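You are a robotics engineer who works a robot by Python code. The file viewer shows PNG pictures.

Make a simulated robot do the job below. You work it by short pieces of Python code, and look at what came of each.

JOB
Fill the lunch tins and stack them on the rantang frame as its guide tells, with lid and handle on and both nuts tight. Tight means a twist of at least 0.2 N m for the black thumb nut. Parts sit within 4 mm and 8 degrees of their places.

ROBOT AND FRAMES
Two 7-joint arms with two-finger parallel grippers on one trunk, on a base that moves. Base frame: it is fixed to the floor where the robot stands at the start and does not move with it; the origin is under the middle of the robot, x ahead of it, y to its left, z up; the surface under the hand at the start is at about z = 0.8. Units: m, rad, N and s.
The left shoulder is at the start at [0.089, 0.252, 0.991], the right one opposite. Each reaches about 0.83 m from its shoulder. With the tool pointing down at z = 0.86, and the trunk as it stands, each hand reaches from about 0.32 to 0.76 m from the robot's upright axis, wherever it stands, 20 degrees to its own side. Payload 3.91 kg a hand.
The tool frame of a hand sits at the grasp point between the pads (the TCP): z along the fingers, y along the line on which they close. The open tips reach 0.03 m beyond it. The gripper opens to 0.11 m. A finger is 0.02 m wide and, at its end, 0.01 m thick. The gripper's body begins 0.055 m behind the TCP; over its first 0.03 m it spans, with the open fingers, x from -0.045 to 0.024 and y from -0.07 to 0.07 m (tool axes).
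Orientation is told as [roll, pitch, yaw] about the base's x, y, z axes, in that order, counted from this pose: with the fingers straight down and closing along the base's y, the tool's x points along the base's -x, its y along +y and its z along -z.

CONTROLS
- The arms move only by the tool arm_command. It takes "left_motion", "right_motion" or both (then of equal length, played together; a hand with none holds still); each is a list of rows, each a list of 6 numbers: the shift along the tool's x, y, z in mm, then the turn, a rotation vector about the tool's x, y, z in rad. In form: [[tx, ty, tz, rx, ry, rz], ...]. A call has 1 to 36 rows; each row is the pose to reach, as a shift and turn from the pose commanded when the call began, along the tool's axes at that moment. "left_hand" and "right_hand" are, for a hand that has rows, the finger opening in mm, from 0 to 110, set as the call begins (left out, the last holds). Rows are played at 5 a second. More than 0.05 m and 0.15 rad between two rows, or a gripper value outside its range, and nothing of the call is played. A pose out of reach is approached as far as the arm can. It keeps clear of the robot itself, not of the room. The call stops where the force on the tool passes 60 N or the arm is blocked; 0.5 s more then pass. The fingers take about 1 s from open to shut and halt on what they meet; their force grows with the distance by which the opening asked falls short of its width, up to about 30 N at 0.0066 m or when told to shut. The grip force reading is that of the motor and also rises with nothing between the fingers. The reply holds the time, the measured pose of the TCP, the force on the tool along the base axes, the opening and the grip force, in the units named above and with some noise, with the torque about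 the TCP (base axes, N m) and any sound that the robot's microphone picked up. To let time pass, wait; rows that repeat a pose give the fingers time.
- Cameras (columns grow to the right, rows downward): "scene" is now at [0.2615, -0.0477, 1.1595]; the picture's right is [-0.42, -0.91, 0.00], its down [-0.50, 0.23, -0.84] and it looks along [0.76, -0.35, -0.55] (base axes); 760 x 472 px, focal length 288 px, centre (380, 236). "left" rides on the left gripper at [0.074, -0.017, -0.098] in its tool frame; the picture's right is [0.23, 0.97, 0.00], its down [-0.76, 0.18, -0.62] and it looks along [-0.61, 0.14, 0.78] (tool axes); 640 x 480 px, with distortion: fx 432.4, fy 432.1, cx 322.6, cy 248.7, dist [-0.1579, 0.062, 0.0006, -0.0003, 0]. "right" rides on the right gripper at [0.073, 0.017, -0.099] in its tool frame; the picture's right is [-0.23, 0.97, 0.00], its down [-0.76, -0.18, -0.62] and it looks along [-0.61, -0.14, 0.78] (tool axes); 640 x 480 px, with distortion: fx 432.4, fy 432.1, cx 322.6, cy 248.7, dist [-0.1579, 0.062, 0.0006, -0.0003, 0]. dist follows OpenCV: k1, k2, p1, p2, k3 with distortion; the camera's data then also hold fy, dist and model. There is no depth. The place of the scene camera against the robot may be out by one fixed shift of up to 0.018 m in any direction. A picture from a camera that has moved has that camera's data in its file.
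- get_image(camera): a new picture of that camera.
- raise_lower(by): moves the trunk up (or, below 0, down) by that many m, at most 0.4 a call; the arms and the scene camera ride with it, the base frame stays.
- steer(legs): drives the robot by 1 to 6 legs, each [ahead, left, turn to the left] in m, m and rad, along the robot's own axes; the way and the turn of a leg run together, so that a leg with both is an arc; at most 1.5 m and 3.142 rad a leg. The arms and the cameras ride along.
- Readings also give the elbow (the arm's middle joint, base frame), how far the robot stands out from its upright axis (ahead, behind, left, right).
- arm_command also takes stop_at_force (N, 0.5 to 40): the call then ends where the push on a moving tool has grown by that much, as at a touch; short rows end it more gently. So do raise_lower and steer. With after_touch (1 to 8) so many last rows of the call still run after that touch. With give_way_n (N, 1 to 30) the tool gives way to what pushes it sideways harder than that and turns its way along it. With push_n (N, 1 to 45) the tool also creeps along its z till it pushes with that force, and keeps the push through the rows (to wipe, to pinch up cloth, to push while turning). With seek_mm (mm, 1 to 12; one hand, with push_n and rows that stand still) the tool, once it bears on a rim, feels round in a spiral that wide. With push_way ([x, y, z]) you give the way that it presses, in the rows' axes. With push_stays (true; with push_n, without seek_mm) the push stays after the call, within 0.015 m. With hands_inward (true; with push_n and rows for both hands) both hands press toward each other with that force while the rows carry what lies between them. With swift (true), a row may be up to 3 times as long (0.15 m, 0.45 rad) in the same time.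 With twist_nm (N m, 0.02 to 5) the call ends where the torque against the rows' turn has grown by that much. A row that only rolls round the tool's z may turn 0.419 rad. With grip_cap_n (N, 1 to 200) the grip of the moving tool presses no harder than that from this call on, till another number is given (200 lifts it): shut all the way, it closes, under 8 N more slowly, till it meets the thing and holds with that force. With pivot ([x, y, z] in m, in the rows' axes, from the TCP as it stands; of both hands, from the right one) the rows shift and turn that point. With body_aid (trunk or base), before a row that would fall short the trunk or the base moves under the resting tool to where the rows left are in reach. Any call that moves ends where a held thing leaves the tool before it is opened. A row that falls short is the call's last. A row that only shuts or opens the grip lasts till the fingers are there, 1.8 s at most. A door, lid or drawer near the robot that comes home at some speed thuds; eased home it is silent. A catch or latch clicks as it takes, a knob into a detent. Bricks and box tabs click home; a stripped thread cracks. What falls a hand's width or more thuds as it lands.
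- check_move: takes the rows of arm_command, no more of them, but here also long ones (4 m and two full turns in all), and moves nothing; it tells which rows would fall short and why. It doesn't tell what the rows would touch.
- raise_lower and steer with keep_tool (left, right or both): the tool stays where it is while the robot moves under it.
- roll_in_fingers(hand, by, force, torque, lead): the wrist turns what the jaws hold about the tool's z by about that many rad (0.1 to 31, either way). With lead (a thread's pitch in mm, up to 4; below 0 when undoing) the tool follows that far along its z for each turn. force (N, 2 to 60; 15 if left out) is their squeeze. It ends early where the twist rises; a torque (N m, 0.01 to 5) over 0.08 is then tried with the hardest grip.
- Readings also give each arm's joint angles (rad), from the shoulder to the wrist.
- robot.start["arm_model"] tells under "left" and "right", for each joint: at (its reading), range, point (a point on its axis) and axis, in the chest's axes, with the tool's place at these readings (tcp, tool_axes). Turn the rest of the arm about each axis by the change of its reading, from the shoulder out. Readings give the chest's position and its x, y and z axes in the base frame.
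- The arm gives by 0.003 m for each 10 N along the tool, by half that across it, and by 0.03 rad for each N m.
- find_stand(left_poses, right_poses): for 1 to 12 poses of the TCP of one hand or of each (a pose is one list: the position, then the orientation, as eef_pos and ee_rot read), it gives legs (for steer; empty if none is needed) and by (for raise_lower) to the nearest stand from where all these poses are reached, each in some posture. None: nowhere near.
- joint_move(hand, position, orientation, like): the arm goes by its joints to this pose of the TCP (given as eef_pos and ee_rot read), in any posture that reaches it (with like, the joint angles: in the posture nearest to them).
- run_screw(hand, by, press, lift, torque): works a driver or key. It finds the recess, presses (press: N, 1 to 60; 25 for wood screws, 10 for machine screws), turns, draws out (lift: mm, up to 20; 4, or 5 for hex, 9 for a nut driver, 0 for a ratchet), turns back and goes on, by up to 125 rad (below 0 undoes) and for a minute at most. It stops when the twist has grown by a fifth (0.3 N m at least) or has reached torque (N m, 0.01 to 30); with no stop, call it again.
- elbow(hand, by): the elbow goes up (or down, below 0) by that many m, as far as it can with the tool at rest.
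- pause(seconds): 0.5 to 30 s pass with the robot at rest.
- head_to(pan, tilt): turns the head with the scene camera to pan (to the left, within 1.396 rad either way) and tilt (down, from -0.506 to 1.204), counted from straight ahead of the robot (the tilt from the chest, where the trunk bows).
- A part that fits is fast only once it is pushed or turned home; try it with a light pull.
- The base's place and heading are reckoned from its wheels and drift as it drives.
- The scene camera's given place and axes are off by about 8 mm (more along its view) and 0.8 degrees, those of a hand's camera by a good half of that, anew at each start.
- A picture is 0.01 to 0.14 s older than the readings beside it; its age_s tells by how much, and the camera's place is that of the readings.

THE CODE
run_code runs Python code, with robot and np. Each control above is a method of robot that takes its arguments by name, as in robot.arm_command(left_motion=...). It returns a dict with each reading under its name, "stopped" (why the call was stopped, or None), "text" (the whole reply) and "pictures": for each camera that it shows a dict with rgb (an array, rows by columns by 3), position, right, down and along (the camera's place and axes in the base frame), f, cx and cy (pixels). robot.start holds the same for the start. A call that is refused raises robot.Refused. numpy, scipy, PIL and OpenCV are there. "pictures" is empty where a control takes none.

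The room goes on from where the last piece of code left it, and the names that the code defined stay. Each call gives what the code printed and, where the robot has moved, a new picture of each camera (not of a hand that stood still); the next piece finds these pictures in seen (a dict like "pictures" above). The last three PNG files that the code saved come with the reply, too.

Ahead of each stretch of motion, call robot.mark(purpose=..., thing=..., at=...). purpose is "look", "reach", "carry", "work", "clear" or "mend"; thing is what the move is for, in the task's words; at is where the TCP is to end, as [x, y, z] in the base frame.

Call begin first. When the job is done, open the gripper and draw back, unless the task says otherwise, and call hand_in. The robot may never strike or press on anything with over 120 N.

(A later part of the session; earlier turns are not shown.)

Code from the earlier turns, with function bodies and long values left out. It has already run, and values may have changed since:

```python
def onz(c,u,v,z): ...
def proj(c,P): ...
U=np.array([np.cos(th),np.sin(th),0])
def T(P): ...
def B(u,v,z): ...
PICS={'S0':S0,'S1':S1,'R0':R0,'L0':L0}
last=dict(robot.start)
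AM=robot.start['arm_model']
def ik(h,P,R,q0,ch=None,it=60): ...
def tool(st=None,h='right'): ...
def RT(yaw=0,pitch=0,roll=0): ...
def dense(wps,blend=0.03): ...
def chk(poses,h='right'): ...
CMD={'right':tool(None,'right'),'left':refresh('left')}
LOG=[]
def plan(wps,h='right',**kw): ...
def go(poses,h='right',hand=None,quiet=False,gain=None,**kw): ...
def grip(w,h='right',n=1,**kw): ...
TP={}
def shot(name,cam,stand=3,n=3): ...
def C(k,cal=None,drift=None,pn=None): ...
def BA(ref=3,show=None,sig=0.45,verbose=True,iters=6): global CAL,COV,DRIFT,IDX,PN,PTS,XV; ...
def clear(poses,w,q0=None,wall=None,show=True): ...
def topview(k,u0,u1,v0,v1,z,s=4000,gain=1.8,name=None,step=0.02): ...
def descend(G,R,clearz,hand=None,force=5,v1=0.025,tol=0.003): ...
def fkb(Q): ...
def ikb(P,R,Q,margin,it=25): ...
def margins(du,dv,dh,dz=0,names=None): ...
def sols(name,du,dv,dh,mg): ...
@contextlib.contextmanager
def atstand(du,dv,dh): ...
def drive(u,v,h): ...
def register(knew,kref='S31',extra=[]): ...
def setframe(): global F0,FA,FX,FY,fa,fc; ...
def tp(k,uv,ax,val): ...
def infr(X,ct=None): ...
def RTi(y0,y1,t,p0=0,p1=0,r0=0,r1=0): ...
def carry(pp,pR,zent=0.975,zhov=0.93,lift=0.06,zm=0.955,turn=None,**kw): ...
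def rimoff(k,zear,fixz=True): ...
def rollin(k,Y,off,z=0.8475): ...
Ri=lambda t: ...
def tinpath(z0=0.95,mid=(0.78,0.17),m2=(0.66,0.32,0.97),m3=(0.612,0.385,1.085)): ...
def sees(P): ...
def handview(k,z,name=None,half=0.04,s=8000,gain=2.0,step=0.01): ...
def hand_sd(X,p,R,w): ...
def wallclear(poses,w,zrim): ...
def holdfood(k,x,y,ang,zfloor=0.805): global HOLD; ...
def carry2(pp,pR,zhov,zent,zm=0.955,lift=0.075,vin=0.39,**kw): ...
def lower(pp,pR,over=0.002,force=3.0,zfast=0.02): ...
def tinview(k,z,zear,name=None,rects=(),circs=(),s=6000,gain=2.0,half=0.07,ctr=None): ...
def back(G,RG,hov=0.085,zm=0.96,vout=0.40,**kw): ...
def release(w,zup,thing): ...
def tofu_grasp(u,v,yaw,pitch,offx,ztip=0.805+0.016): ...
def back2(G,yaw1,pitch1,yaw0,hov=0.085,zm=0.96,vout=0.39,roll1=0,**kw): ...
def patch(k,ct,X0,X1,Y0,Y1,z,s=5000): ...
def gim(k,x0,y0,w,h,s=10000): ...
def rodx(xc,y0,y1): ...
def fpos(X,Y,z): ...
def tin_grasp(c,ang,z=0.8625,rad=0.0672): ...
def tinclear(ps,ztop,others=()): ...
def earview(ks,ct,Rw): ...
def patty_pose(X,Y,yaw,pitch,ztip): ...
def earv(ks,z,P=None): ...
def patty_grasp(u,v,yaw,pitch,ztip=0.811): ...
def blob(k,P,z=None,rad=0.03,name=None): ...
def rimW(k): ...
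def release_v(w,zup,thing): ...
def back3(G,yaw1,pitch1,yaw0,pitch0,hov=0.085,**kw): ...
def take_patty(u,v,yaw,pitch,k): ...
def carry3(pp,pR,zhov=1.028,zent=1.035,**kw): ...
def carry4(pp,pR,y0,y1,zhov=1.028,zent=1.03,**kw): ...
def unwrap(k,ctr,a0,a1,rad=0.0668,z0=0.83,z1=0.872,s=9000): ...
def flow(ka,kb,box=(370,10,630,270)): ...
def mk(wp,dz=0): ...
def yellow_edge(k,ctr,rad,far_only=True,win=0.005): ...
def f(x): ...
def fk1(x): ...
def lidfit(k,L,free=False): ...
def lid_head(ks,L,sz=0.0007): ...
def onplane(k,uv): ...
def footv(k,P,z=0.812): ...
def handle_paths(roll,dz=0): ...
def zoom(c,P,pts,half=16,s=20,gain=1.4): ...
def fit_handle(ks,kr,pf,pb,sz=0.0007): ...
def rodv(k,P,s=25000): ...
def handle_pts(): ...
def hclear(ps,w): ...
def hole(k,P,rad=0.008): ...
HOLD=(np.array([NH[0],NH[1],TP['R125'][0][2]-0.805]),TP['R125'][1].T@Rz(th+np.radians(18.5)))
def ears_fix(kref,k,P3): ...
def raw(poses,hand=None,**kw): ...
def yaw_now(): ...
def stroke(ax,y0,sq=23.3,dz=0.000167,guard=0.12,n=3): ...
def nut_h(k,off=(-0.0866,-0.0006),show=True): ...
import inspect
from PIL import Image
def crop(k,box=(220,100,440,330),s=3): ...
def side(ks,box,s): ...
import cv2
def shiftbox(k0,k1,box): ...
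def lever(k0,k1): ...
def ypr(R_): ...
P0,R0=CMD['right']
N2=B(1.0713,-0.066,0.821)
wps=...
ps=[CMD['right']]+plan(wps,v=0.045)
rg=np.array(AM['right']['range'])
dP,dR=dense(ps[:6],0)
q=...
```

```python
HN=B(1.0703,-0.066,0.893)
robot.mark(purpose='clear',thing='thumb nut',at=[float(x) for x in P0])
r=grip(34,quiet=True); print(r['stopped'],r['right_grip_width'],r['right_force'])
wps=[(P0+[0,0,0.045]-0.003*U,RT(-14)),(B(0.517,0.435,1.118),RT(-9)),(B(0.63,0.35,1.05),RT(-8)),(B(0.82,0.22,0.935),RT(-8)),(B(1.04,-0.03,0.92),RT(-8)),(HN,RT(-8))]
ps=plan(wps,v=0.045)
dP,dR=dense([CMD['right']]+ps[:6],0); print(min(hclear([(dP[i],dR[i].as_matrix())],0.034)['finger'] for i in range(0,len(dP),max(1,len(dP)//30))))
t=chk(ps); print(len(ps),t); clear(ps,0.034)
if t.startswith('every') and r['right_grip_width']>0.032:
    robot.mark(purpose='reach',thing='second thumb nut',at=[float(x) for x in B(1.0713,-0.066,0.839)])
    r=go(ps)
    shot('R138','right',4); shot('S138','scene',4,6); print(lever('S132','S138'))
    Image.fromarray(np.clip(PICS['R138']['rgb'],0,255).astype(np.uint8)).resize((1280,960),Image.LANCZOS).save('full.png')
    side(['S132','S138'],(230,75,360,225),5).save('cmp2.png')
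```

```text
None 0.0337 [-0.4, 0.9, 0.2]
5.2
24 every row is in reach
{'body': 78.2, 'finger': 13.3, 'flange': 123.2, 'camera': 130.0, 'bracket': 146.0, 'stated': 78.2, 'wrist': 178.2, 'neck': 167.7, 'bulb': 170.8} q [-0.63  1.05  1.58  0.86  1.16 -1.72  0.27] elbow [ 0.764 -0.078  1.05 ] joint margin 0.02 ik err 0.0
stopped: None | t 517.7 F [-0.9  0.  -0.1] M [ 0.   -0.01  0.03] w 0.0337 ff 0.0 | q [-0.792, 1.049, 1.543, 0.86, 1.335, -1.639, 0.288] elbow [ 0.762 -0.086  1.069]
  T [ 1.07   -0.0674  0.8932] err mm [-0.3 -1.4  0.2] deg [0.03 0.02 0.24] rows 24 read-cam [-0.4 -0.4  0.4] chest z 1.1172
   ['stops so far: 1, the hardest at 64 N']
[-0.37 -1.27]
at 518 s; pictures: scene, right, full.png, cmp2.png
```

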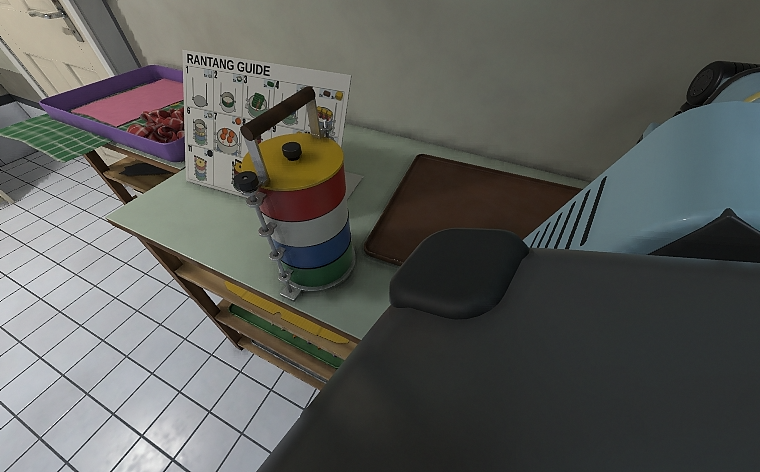

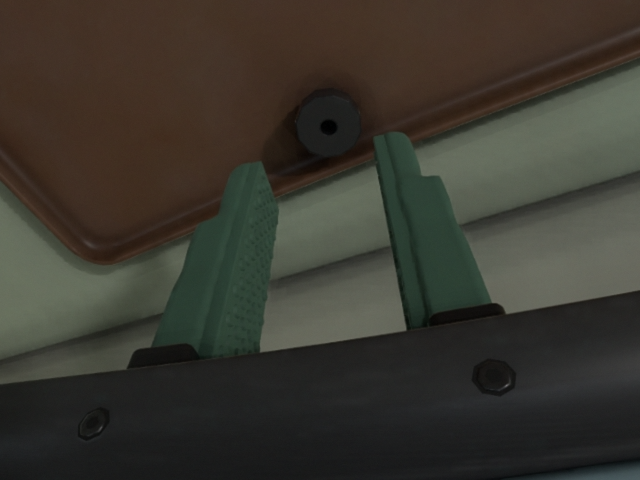

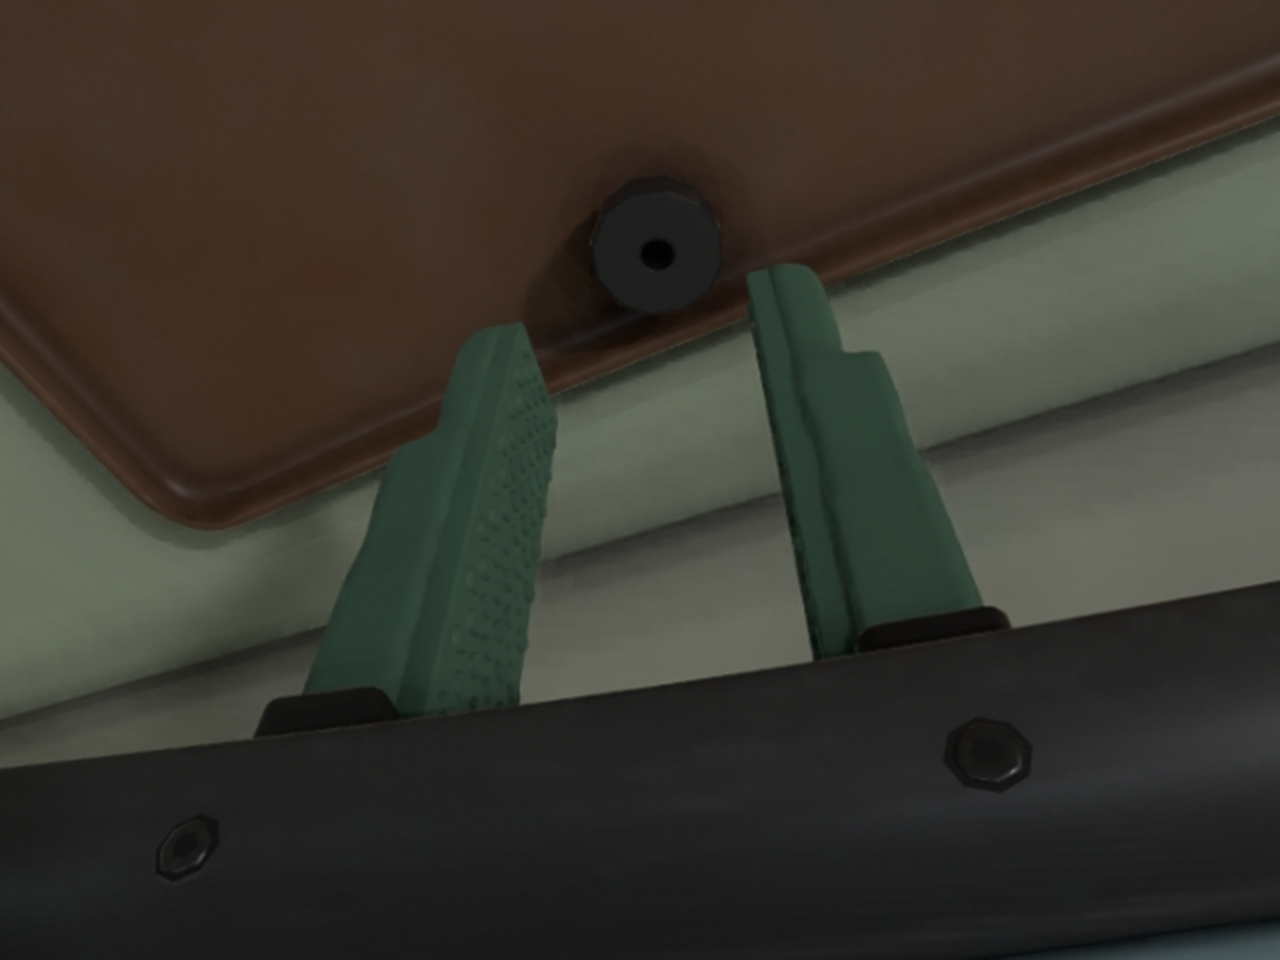

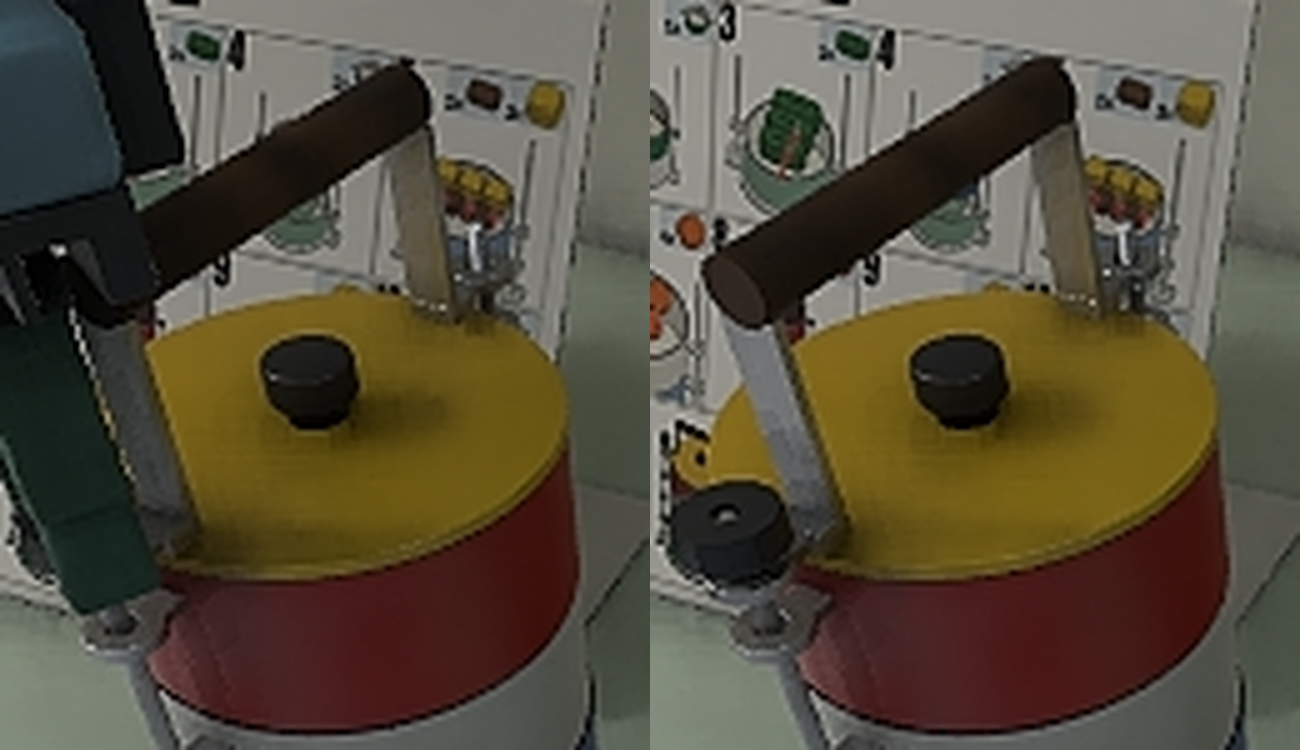

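```python
uv,n=hole('R138',N2,rad=0.007); c=C('R138'); X=onz(c,*uv,0.8213); print(uv,n,T(X))
for z in (0.805,0.812,0.818,0.825):
    print(z,[T(onz(c,u/2,v/2,z)).round(4)[:2] for u,v in [(900,200),(900,232),(900,255),(1100,120),(1100,160),(1100,185)]])
```

```text
[328.3182 126.7879] 198 [ 1.072  -0.0659  0.8213]
0.805 [array([ 1.085 , -0.0149]), array([ 1.0922, -0.0164]), array([ 1.0976, -0.0176]), array([1.0817, 0.0291]), array([1.0904, 0.0284]), array([1.096 , 0.0279])]
0.812 [array([ 1.082, -0.016]), array([ 1.0889, -0.0174]), array([ 1.094 , -0.0185]), array([1.0787, 0.0263]), array([1.0871, 0.0256]), array([1.0925, 0.0252])]
0.818 [array([ 1.0793, -0.0169]), array([ 1.086 , -0.0183]), array([ 1.091 , -0.0193]), array([1.0762, 0.0239]), array([1.0843, 0.0233]), array([1.0895, 0.0229])]
0.825 [array([ 1.0762, -0.0179]), array([ 1.0826, -0.0193]), array([ 1.0874, -0.0203]), array([1.0733, 0.0212]), array([1.081 , 0.0205]), array([1.086 , 0.0202])]
at 518 s; pictures: none, as the robot has not moved
```

```python
u0,u1,v0,v1,s=1.04,1.11,-0.11,-0.02,10000
im=topview('R138',u0,u1,v0,v1,0.8213,s=s,gain=3.0,step=0.01)
im2=topview('R138',u0,u1,v0,v1,0.812,s=s,gain=3.0,step=0.01)
px=lambda u,v:(int((v1-v)*s),int((u1-u)*s))
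cu,cv=1.072,-0.0659
for yaw,col in ((-11.5,(0,255,0)),(3.5,(0,255,255))):
    a=np.radians(yaw); ex=np.array([np.cos(a),np.sin(a)]); ey=np.array([-np.sin(a),np.cos(a)])
    for sg in (1,-1):
        pts=[np.array([cu,cv])+ex*x+ey*sg*y for x,y in ((-.01,.017),(.01,.017),(.01,.027),(-.01,.027))]
        cv2.polylines(im2,[np.array([px(*p) for p in pts])],True,col,1)
for k in range(12):
    a=np.radians(18.5+15+30*k); cv2.circle(im,px(cu+0.01346*np.cos(a),cv+0.01346*np.sin(a)),3,(0,255,0),-1)
Image.fromarray(np.vstack([im,im2])).save('cmp.png')
```

```text
at 518 s; pictures: cmp.png
```

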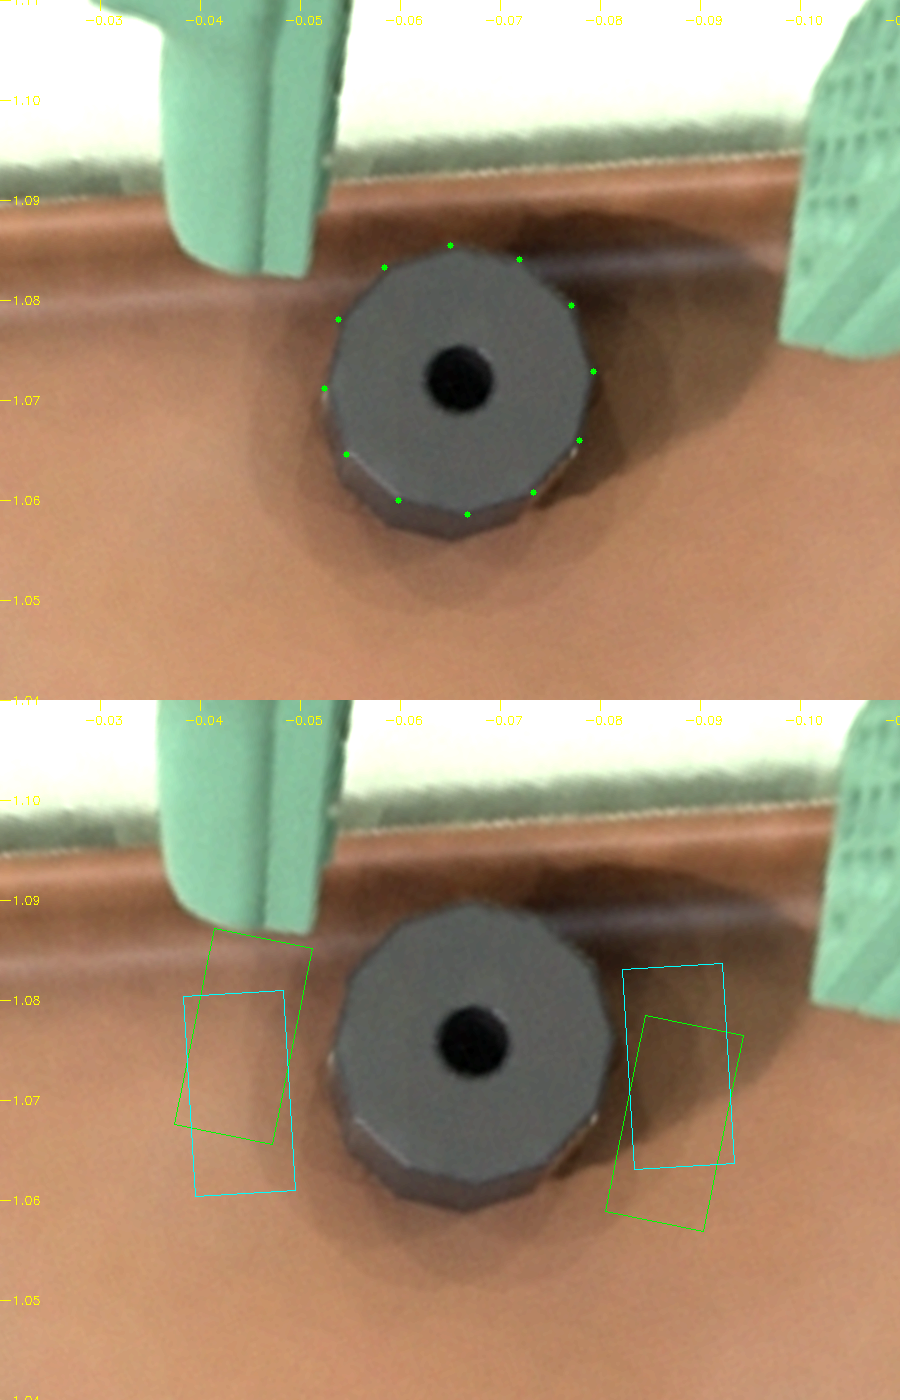

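```python
G=B(1.0718,-0.0659,0.8392); RG=RT(-3)
r=descend(G,RG,0.02,force=4)
shot('R139','right',4)
uv,n=hole('R139',B(1.072,-0.0659,0.8213),rad=0.007); print(uv,n,T(onz(C('R139'),*uv,0.8213)),(1000*tp('R139',uv,2,0.0182)).round(1))
```

```text
stopped: None | t 520.1 F [-0.6  0.4 -0.3] M [-0.01 -0.03  0.01] w 0.0337 ff 0.2 | q [-0.665, 1.054, 1.358, 0.799, 1.337, -1.532, 0.182] elbow [ 0.765 -0.076  1.046]
  T [ 1.0721 -0.0667  0.8394] err mm [ 0.3 -0.8  0.2] deg [-0.04 -0.12 -0.08] rows 4 read-cam [ 0.8  0.1 -0.1] chest z 1.1172
   ['stops so far: 1, the hardest at 64 N']
Traceback (most recent call last):
  File "code229", line 4, in <module>
    uv,n=hole('R139',B(1.072,-0.0659,0.8213),rad=0.007); print(uv,n,T(onz(C('R139'),*uv,0.8213)),(1000*tp('R139',uv,2,0.0182)).round(1))
                                                                                                       ~~^^^^^^^^^^^^^^^^^^^^
  File "code82", line 5, in tp
    p,R=TP[k]; o,d=ray(vcam(p,R),*uv); o=R.T@(o-p); d=R.T@d; return o+d*(val-o[ax])/d[ax]
                       ~~~~^^^^^
  File "code14", line 57, in vcam
    M=R@CAMT[h][1]; d={k:R0[k] for k in ['f','fy','cx','cy','dist']}; d.update(position=p+R@CAMT[h][0],right=M[:,0],down=M[:,1],along=M[:,2])
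                         ~~^^^
IndexError: only integers, slices (`:`), ellipsis (`...`), numpy.newaxis (`None`) and integer or boolean arrays are valid indices
at 520 s; pictures: scene, right
```

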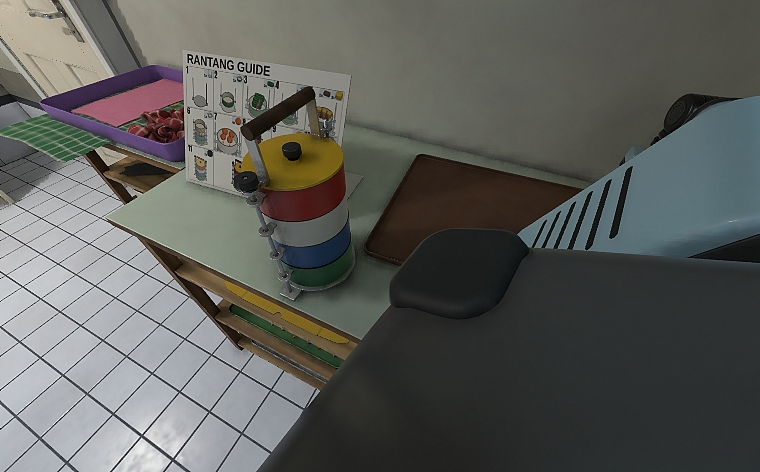

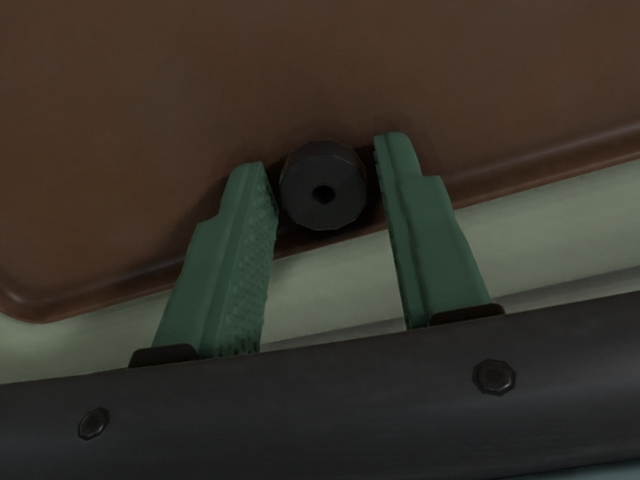

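```python
import types,dis
mine={'P0','R0','W','x','ims','k','G','RG','N2','HN','u0','u1','v0','v1','s','im','px','cu','cv','a','ex','ey','c','X','uv','n','t','q','rg','ps','dP','dR','crop','side','lever','ypr','f','l','i','z','wps','r','yaw','col','sg','pts','qq','e','lv','im2'}
def gl(co):
    s_={i_.argval for i_ in dis.get_instructions(co) if i_.opname=='LOAD_GLOBAL'}
    for c_ in co.co_consts:
        if isinstance(c_,types.CodeType): s_|=gl(c_)
    return s_
for nm,fn in list(globals().items()):
    if isinstance(fn,types.FunctionType) and fn.__globals__ is globals():
        hit=gl(fn.__code__)&mine
        if hit: print(nm,hit,end='; ')
R0=robot.start['pictures']['right']
print({k_:R0[k_] for k_ in ['f','fy','cx','cy','dist']})
print((1000*tp('R139',uv,2,0.0182)).round(1),uv,T(onz(C('R139'),*uv,0.8213)))
```

```text
px {'u1', 'v1', 's'}; toolpt {'c'}; vcam {'R0'}; obs {'px'}; ikb {'RG'}; gim {'ex', 'ey'}; side {'crop'}; {'f': 432.4, 'fy': 432.1, 'cx': 322.6, 'cy': 248.7, 'dist': array([-0.1579,  0.062 ,  0.0006, -0.0003,  0.    ])}
[ 0.3  0.4 18.2] [323.5309 193.9074] [ 1.0717 -0.0663  0.8213]
at 520 s; pictures: none, as the robot has not moved
```

```python
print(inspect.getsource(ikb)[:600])
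RG=np.array(AM['right']['range'])
r=grip(0)
shot('R140','right',4)
p_,R_=TP['R140']; uv,n=hole('R140',p_+R_[:,2]*0.0182); print(uv,n,(1000*tp('R140',uv,2,0.0182)).round(2))
handview('R140',0.0182,'cmp.png',half=0.03,s=10000,gain=2.5);
```

```text
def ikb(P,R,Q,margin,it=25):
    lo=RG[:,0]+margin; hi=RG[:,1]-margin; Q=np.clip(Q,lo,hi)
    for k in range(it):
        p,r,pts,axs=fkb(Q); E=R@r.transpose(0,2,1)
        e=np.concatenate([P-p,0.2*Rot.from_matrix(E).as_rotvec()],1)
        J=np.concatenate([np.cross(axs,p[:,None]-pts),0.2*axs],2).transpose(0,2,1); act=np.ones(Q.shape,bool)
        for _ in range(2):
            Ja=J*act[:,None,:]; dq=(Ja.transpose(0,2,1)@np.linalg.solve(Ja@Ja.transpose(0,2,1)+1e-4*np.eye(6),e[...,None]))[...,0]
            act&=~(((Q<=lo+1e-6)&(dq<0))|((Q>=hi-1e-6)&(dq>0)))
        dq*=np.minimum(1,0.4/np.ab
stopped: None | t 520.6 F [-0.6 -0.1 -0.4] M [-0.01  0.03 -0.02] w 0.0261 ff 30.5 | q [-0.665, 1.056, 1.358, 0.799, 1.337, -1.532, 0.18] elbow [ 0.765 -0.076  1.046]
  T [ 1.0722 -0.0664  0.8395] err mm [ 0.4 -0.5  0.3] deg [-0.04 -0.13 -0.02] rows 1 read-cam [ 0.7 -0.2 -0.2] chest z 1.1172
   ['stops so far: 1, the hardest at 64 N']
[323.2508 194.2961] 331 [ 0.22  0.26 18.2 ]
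at 521 s; pictures: scene, right, cmp.png
```

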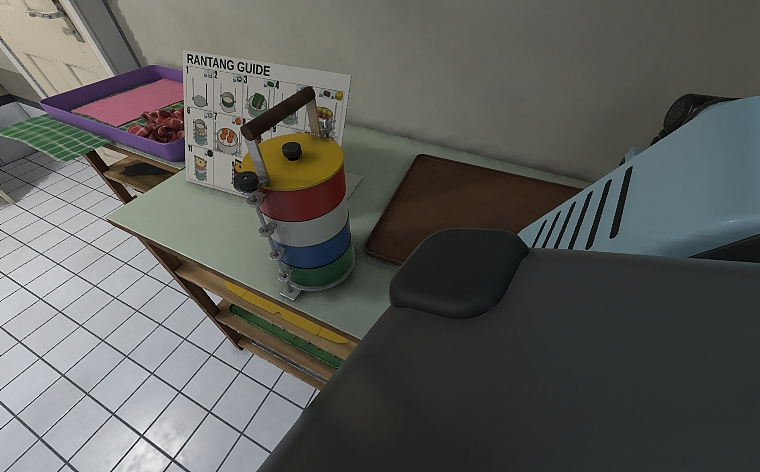

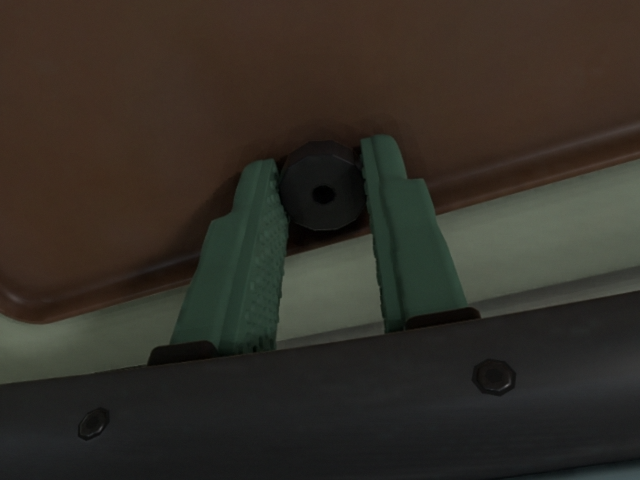

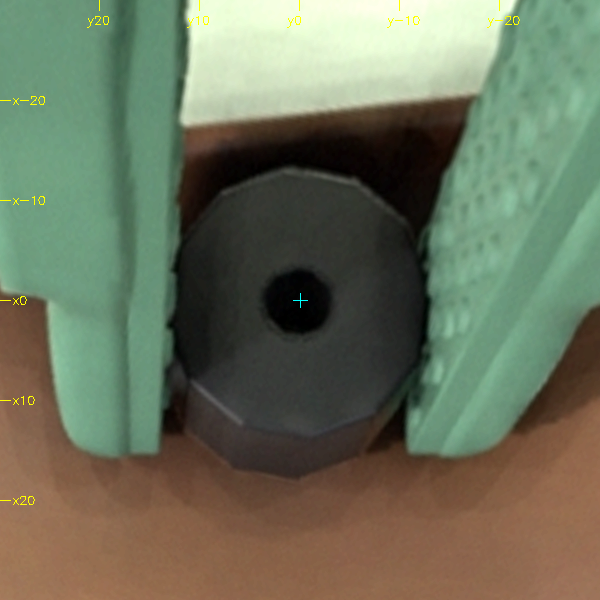

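```python
HOLD=(np.array([0.0002,0.0002,0.0342]),HOLD[1])
ROD_B=B(0.6984,0.5061,1.0572)
RH=RT(-10); HV=ROD_B+[0,0,0.0285]-RH@HOLD[0]; print(T(HV))
pc,rc=CMD['right']
wps=[(pc+[0,0,0.05],RT(-4)),(B(1.02,0.0,0.92),RT(-5)),(B(0.86,0.22,0.94),RT(-8)),(B(0.77,0.37,1.03),RT(-10)),(B(0.718,0.45,1.118),RH),(HV,RH)]
ps=plan(wps,v=0.043); print(len(ps),chk(ps)); print(hclear(ps[-10:],0.026)); clear(ps,0.026)
q=np.array(last['right_joint angles'])
for p_,R_ in ps:
    q,e=ik('right',p_,R_,q); print(T(p_).round(3),q.round(2),round(np.minimum(q-RG[:,0],RG[:,1]-q).min(),2))
for yw in (-38,-33,-30,-10,30,33,38):
    pz=np.array([ROD_B[0],ROD_B[1],1.076]); qq,e=ik('right',pz,RT(yw),q); print(yw,hclear([(pz,RT(yw))],0.032),qq.round(2))
```

```text
[0.6986 0.5059 1.1199]
21 every row is in reach
{'body': 62.2, 'finger': 13.3, 'flange': 99.8, 'camera': 67.8, 'bracket': 86.8, 'stated': 61.0}
{'body': 83.2, 'finger': 29.5, 'flange': 129.6, 'camera': 107.1, 'bracket': 126.0, 'stated': 77.4, 'wrist': 185.9, 'neck': 184.6, 'bulb': 170.3} q [-0.59  2.13  1.52  1.55  1.82 -1.92  2.14] elbow [0.783 0.231 1.198] joint margin 0.05 ik err 0.0002
[ 1.072 -0.066  0.854] [-0.7   1.05  1.41  0.82  1.34 -1.56  0.2 ] 0.44
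[ 1.068 -0.061  0.883] [-0.76  1.04  1.5   0.89  1.33 -1.62  0.25] 0.38
[ 1.046 -0.033  0.904] [-0.79  0.97  1.56  1.12  1.34 -1.69  0.41] 0.31
[ 1.022 -0.002  0.917] [-0.79  0.93  1.57  1.32  1.35 -1.74  0.56] 0.26
[0.997 0.032 0.923] [-0.77  0.91  1.57  1.48  1.37 -1.78  0.71] 0.23
[0.972 0.066 0.926] [-0.75  0.91  1.55  1.62  1.39 -1.8   0.86] 0.21
[0.947 0.101 0.929] [-0.74  0.92  1.53  1.74  1.41 -1.81  1.01] 0.19
[0.922 0.135 0.932] [-0.72  0.95  1.5   1.84  1.44 -1.82  1.15] 0.18
[0.897 0.169 0.935] [-0.71  1.    1.47  1.93  1.46 -1.83  1.3 ] 0.18
[0.872 0.203 0.939] [-0.69  1.06  1.44  2.    1.49 -1.82  1.44] 0.19
[0.85  0.237 0.95 ] [-0.68  1.15  1.43  2.04  1.53 -1.83  1.58] 0.18
[0.83  0.269 0.97 ] [-0.66  1.25  1.44  2.05  1.58 -1.85  1.71] 0.16
[0.811 0.302 0.989] [-0.65  1.36  1.45  2.04  1.63 -1.87  1.82] 0.14
[0.792 0.334 1.008] [-0.64  1.48  1.46  2.02  1.67 -1.87  1.92] 0.13
[0.772 0.366 1.029] [-0.62  1.6   1.48  1.97  1.72 -1.88  2.01] 0.13
[0.755 0.393 1.056] [-0.6   1.71  1.5   1.91  1.77 -1.91  2.08] 0.1
[0.738 0.419 1.084] [-0.58  1.83  1.52  1.83  1.81 -1.93  2.12] 0.07
[0.721 0.448 1.111] [-0.56  1.95  1.53  1.74  1.83 -1.96  2.15] 0.05
[0.709 0.476 1.119] [-0.57  2.04  1.53  1.65  1.83 -1.94  2.15] 0.06
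[0.702 0.496 1.12 ] [-0.58  2.1   1.52  1.59  1.83 -1.93  2.15] 0.08
[0.699 0.506 1.12 ] [-0.59  2.13  1.52  1.55  1.82 -1.92  2.14] 0.09
-38 {'body': 19.3, 'finger': 3.4, 'flange': 64.3, 'camera': 78.5, 'bracket': 86.9, 'stated': 19.3} [-0.64  2.09  1.47  1.63  1.8  -1.82  2.65]
-33 {'body': 19.3, 'finger': 5.4, 'flange': 64.3, 'camera': 74.4, 'bracket': 85.7, 'stated': 19.3} [-0.64  2.09  1.47  1.63  1.8  -1.82  2.56]
-30 {'body': 19.3, 'finger': 6.5, 'flange': 64.3, 'camera': 72.0, 'bracket': 84.8, 'stated': 19.3} [-0.64  2.09  1.47  1.63  1.8  -1.83  2.51]
-10 {'body': 19.3, 'finger': 12.8, 'flange': 64.3, 'camera': 58.6, 'bracket': 74.6, 'stated': 19.3} [-0.66  2.09  1.49  1.63  1.79 -1.83  2.16]
30 {'body': 19.3, 'finger': 7.1, 'flange': 64.3, 'camera': 56.6, 'bracket': 72.0, 'stated': 19.3} [-0.68  2.08  1.53  1.63  1.78 -1.85  1.46]
33 {'body': 19.3, 'finger': 6.0, 'flange': 64.3, 'camera': 57.4, 'bracket': 73.2, 'stated': 19.3} [-0.69  2.08  1.54  1.63  1.78 -1.85  1.41]
38 {'body': 19.3, 'finger': 4.1, 'flange': 64.3, 'camera': 59.5, 'bracket': 75.5, 'stated': 19.3} [-0.69  2.08  1.54  1.63  1.78 -1.85  1.33]
at 521 s; pictures: scene
```

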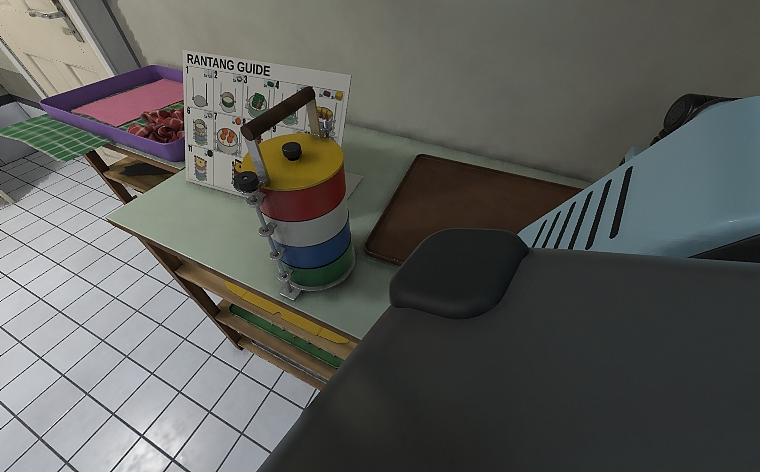

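```python
robot.mark(purpose='carry',thing='second thumb nut',at=[float(x) for x in (ROD_B[0],ROD_B[1],1.081)])
r=go(ps)
shot('R141','right',4); shot('S141','scene',4,6)
p_,R_=TP['R141']; uv,n=hole('R141',p_+R_[:,2]*0.0182); print(uv,n,(1000*tp('R141',uv,2,0.0182)).round(2))
Image.fromarray(np.clip(PICS['R141']['rgb'],0,255).astype(np.uint8)).resize((1280,960),Image.LANCZOS).save('full.png')
print(proj(C('R141'),ROD_B))
```

```text
stopped: None | t 525.3 F [-0.3 -0.3 -0.2] M [-0.02  0.04  0.  ] w 0.0258 ff 30.5 | q [-0.407, 2.149, 1.248, 1.555, 1.915, -1.813, 2.112] elbow [0.776 0.219 1.228]
  T [0.6978 0.5072 1.1192] err mm [-0.8  1.3 -0.7] deg [-0.08 -0.15 -0.08] rows 21 read-cam [-0.5 -0.1 -0.4] chest z 1.118
   ['stops so far: 1, the hardest at 64 N']
[323.8762 194.0857] 315 [ 0.25  0.46 18.2 ]
[[321.3048 135.8805]]
at 525 s; pictures: scene, right, full.png
```

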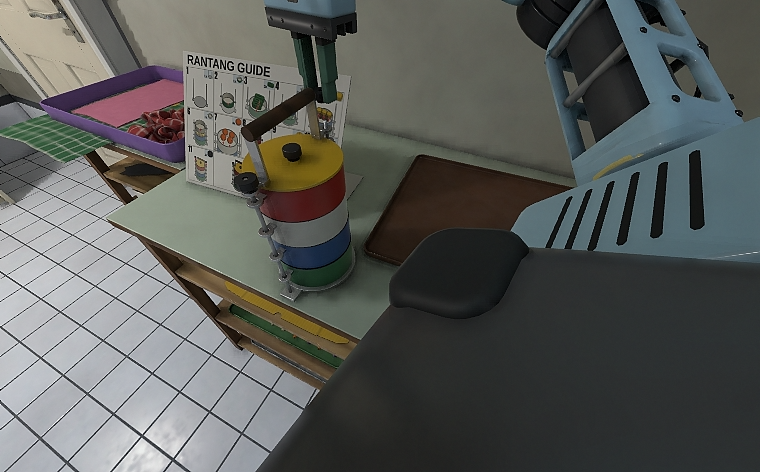

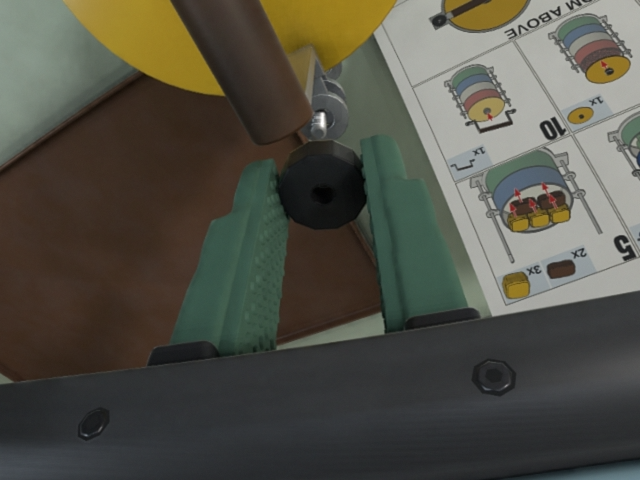

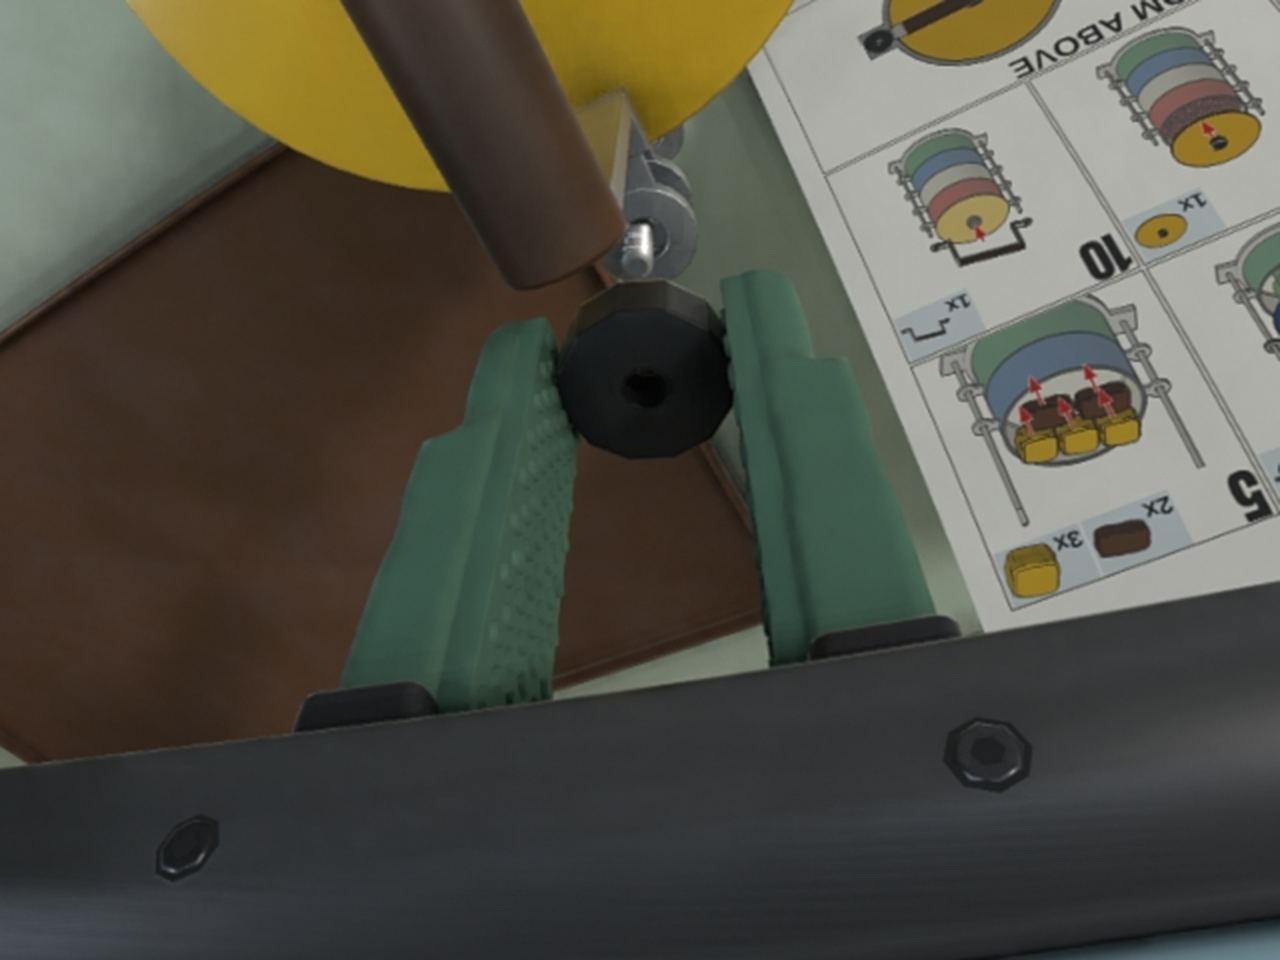

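```python
box=(295,95,355,150); sc=16
crop('R141',box,sc).save('cmp.png')
zt=TP['R141'][0][2]-1.0572; print(zt)
handview('R141',zt,'cmp2.png',half=0.02,s=20000,gain=1.2,step=0.005);
```

```text
0.06199945945386931
at 525 s; pictures: cmp.png, cmp2.png
```

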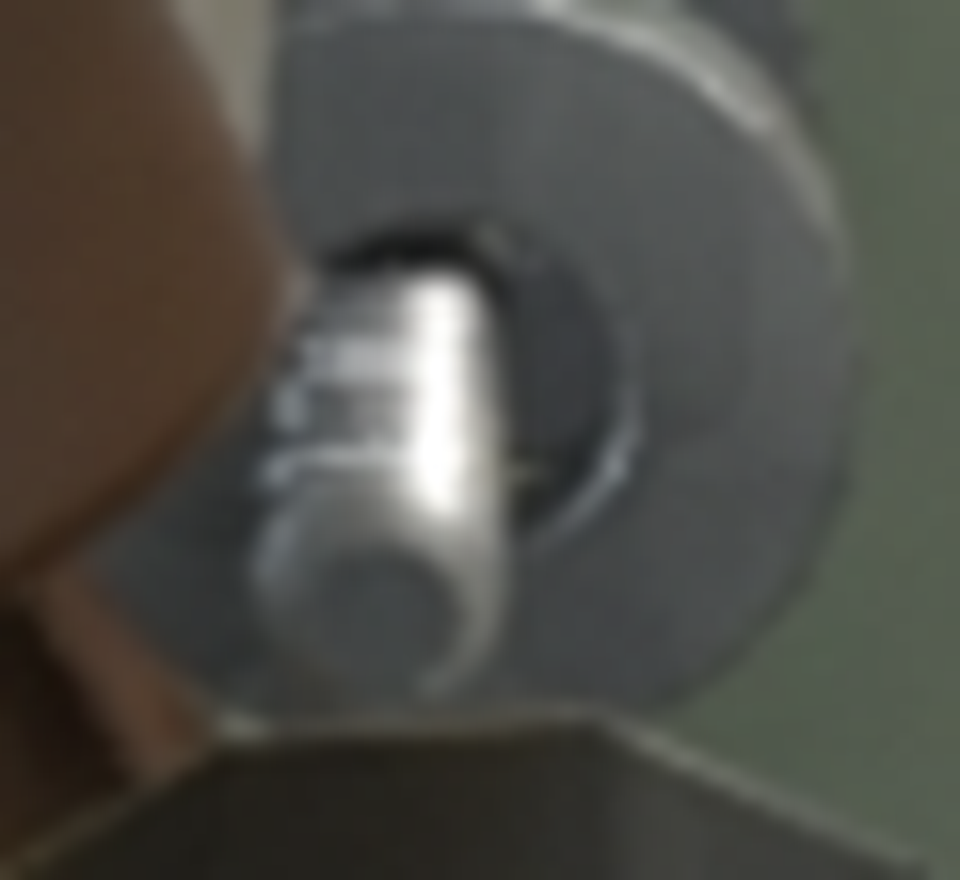

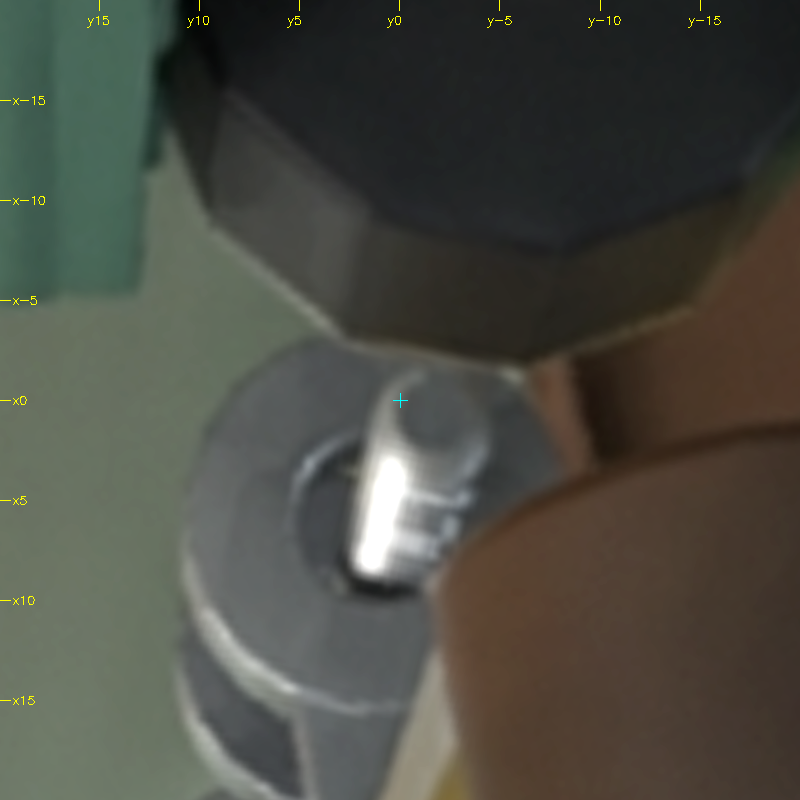

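```python
X=onz(C('R141'),318.25,133.4,1.0572); print(T(X)); ROD_B=X
tgt=ROD_B-RH@np.array([0.00025,0.0004,0.0342])+[0,0,0.003]; print(T(tgt))
err=tool()[0]-CMD['right'][0]; err[2]=0; print(T(err))
ps=plan([(tgt-0.7*err+[0,0,0.012],RH),(tgt-0.7*err,RH)],v=0.007,blend=0.004,ease=(0.6,0.4))
r=go(ps,stop_at_force=4)
shot('R142','right',4,5)
p_,R_=TP['R142']; print('nut axis',T(p_+R_@np.array([0.00025,0.0004,0.0342])),'rod',T(ROD_B))
# the foot's ring in both pictures, seen from above
a_=topview('R141',0.68,0.72,0.485,0.53,1.0452,s=15000,gain=1.5,step=0.005); b_=topview('R142',0.68,0.72,0.485,0.53,1.0452,s=15000,gain=1.5,step=0.005)
Image.fromarray(np.hstack([a_,b_])).save('cmp.png')
```

```text
[0.697  0.5054 1.0572]
[0.6972 0.505  1.0944]
[-0.0005  0.0008  0.    ]
stopped: None | t 526.7 F [-0.8 -0.7 -0.5] M [-0.   -0.02  0.  ] w 0.0258 ff 30.2 | q [-0.429, 2.119, 1.223, 1.609, 1.897, -1.763, 2.126] elbow [0.783 0.217 1.217]
  T [0.6983 0.5048 1.0944] err mm [0.8 0.3 0. ] deg [-0.09 -0.16 -0.08] rows 5 read-cam [-0.3  0.3  0.1] chest z 1.118
   ['stops so far: 1, the hardest at 64 N']
nut axis [0.6982 0.5051 1.0602] rod [0.697  0.5054 1.0572]
at 527 s; pictures: scene, right, cmp.png
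```

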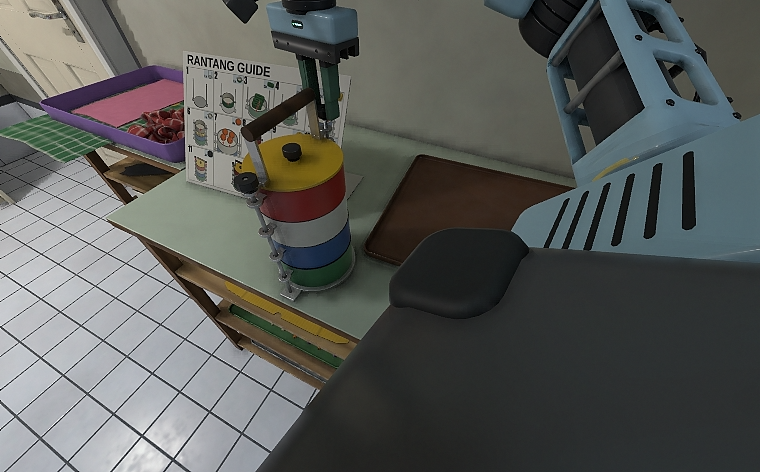

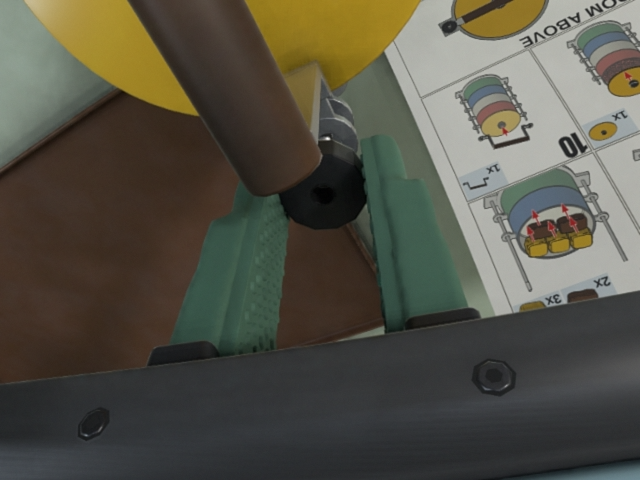

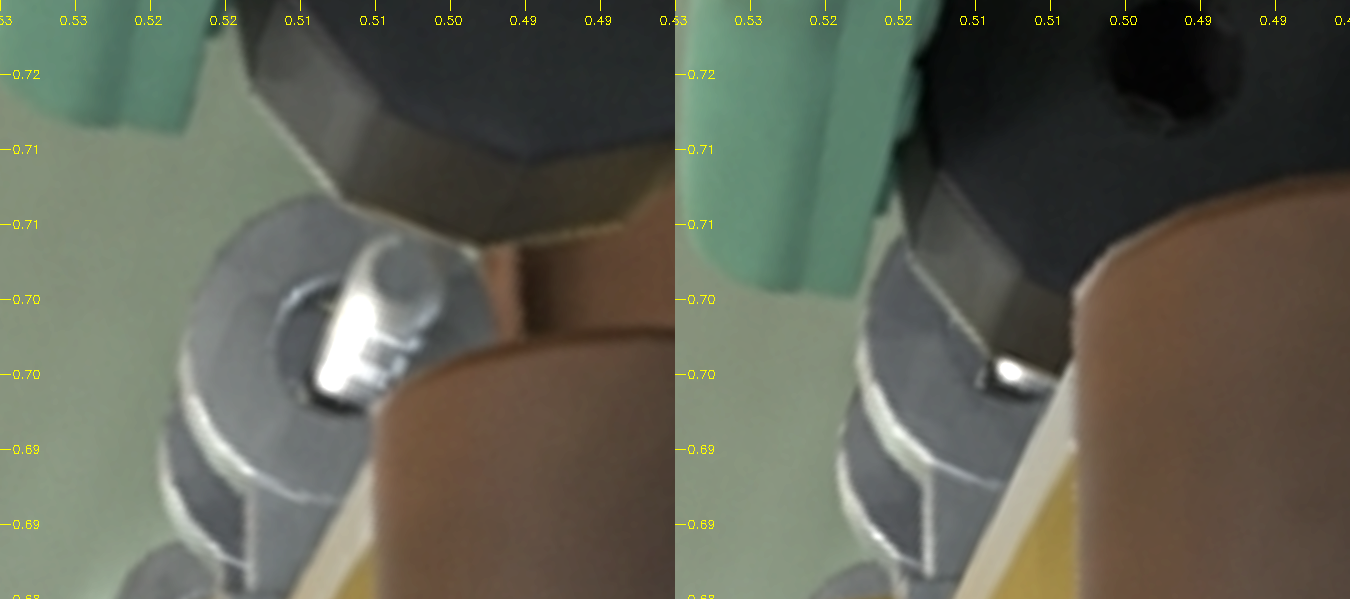

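```python
pc=CMD['right'][0]; p1=pc-0.0007*U-[0,0,0.0015]; p2=np.array([p1[0],p1[1],1.077])
ps=[(p1,RH)]+plan([(p2,RH)],v=0.0012,start=(p1,RH),ease=(1,1))
print(len(ps))
r=go(ps,stop_at_force=4)
shot('R143','right',4,4); shot('S143','scene',4,4)
p_,R_=TP['R143']; uv,n=hole('R143',p_+R_[:,2]*0.0182); print(uv,n,(1000*tp('R143',uv,2,0.0182)).round(2),'nut bottom',T(p_+R_@np.array([0.00025,0.0004,0.0342])))
side(['R142','R143'],(220,100,440,330),3).save('cmp.png')
side(['S138','S143'],(230,75,360,225),5).save('cmp2.png')
```

```text
15
stopped: stopped in row 5 (right hand): the force on the tool changed by as much as was asked; the commanded pose now lies on the row's line, as far along as the tool got | t 528.3 F [0.7 0.8 0.4] M [-0.01 -0.07  0.01] w 0.0258 ff 29.4 | q [-0.431, 2.115, 1.218, 1.62, 1.894, -1.754, 2.131] elbow [0.784 0.216 1.216]
  T [0.6973 0.5048 1.0907] err mm [ 0.4  0.3 13.7] deg [-0.04 -0.18 -0.09] rows 15 read-cam [ 0.4 -0.1 -0.4] chest z 1.118
   ['stops so far: 1, the hardest at 64 N']
[324.648  194.5109] 321 [ 0.06  0.65 18.2 ] nut bottom [0.6972 0.5052 1.0565]
at 528 s; pictures: scene, right, cmp.png, cmp2.png
```

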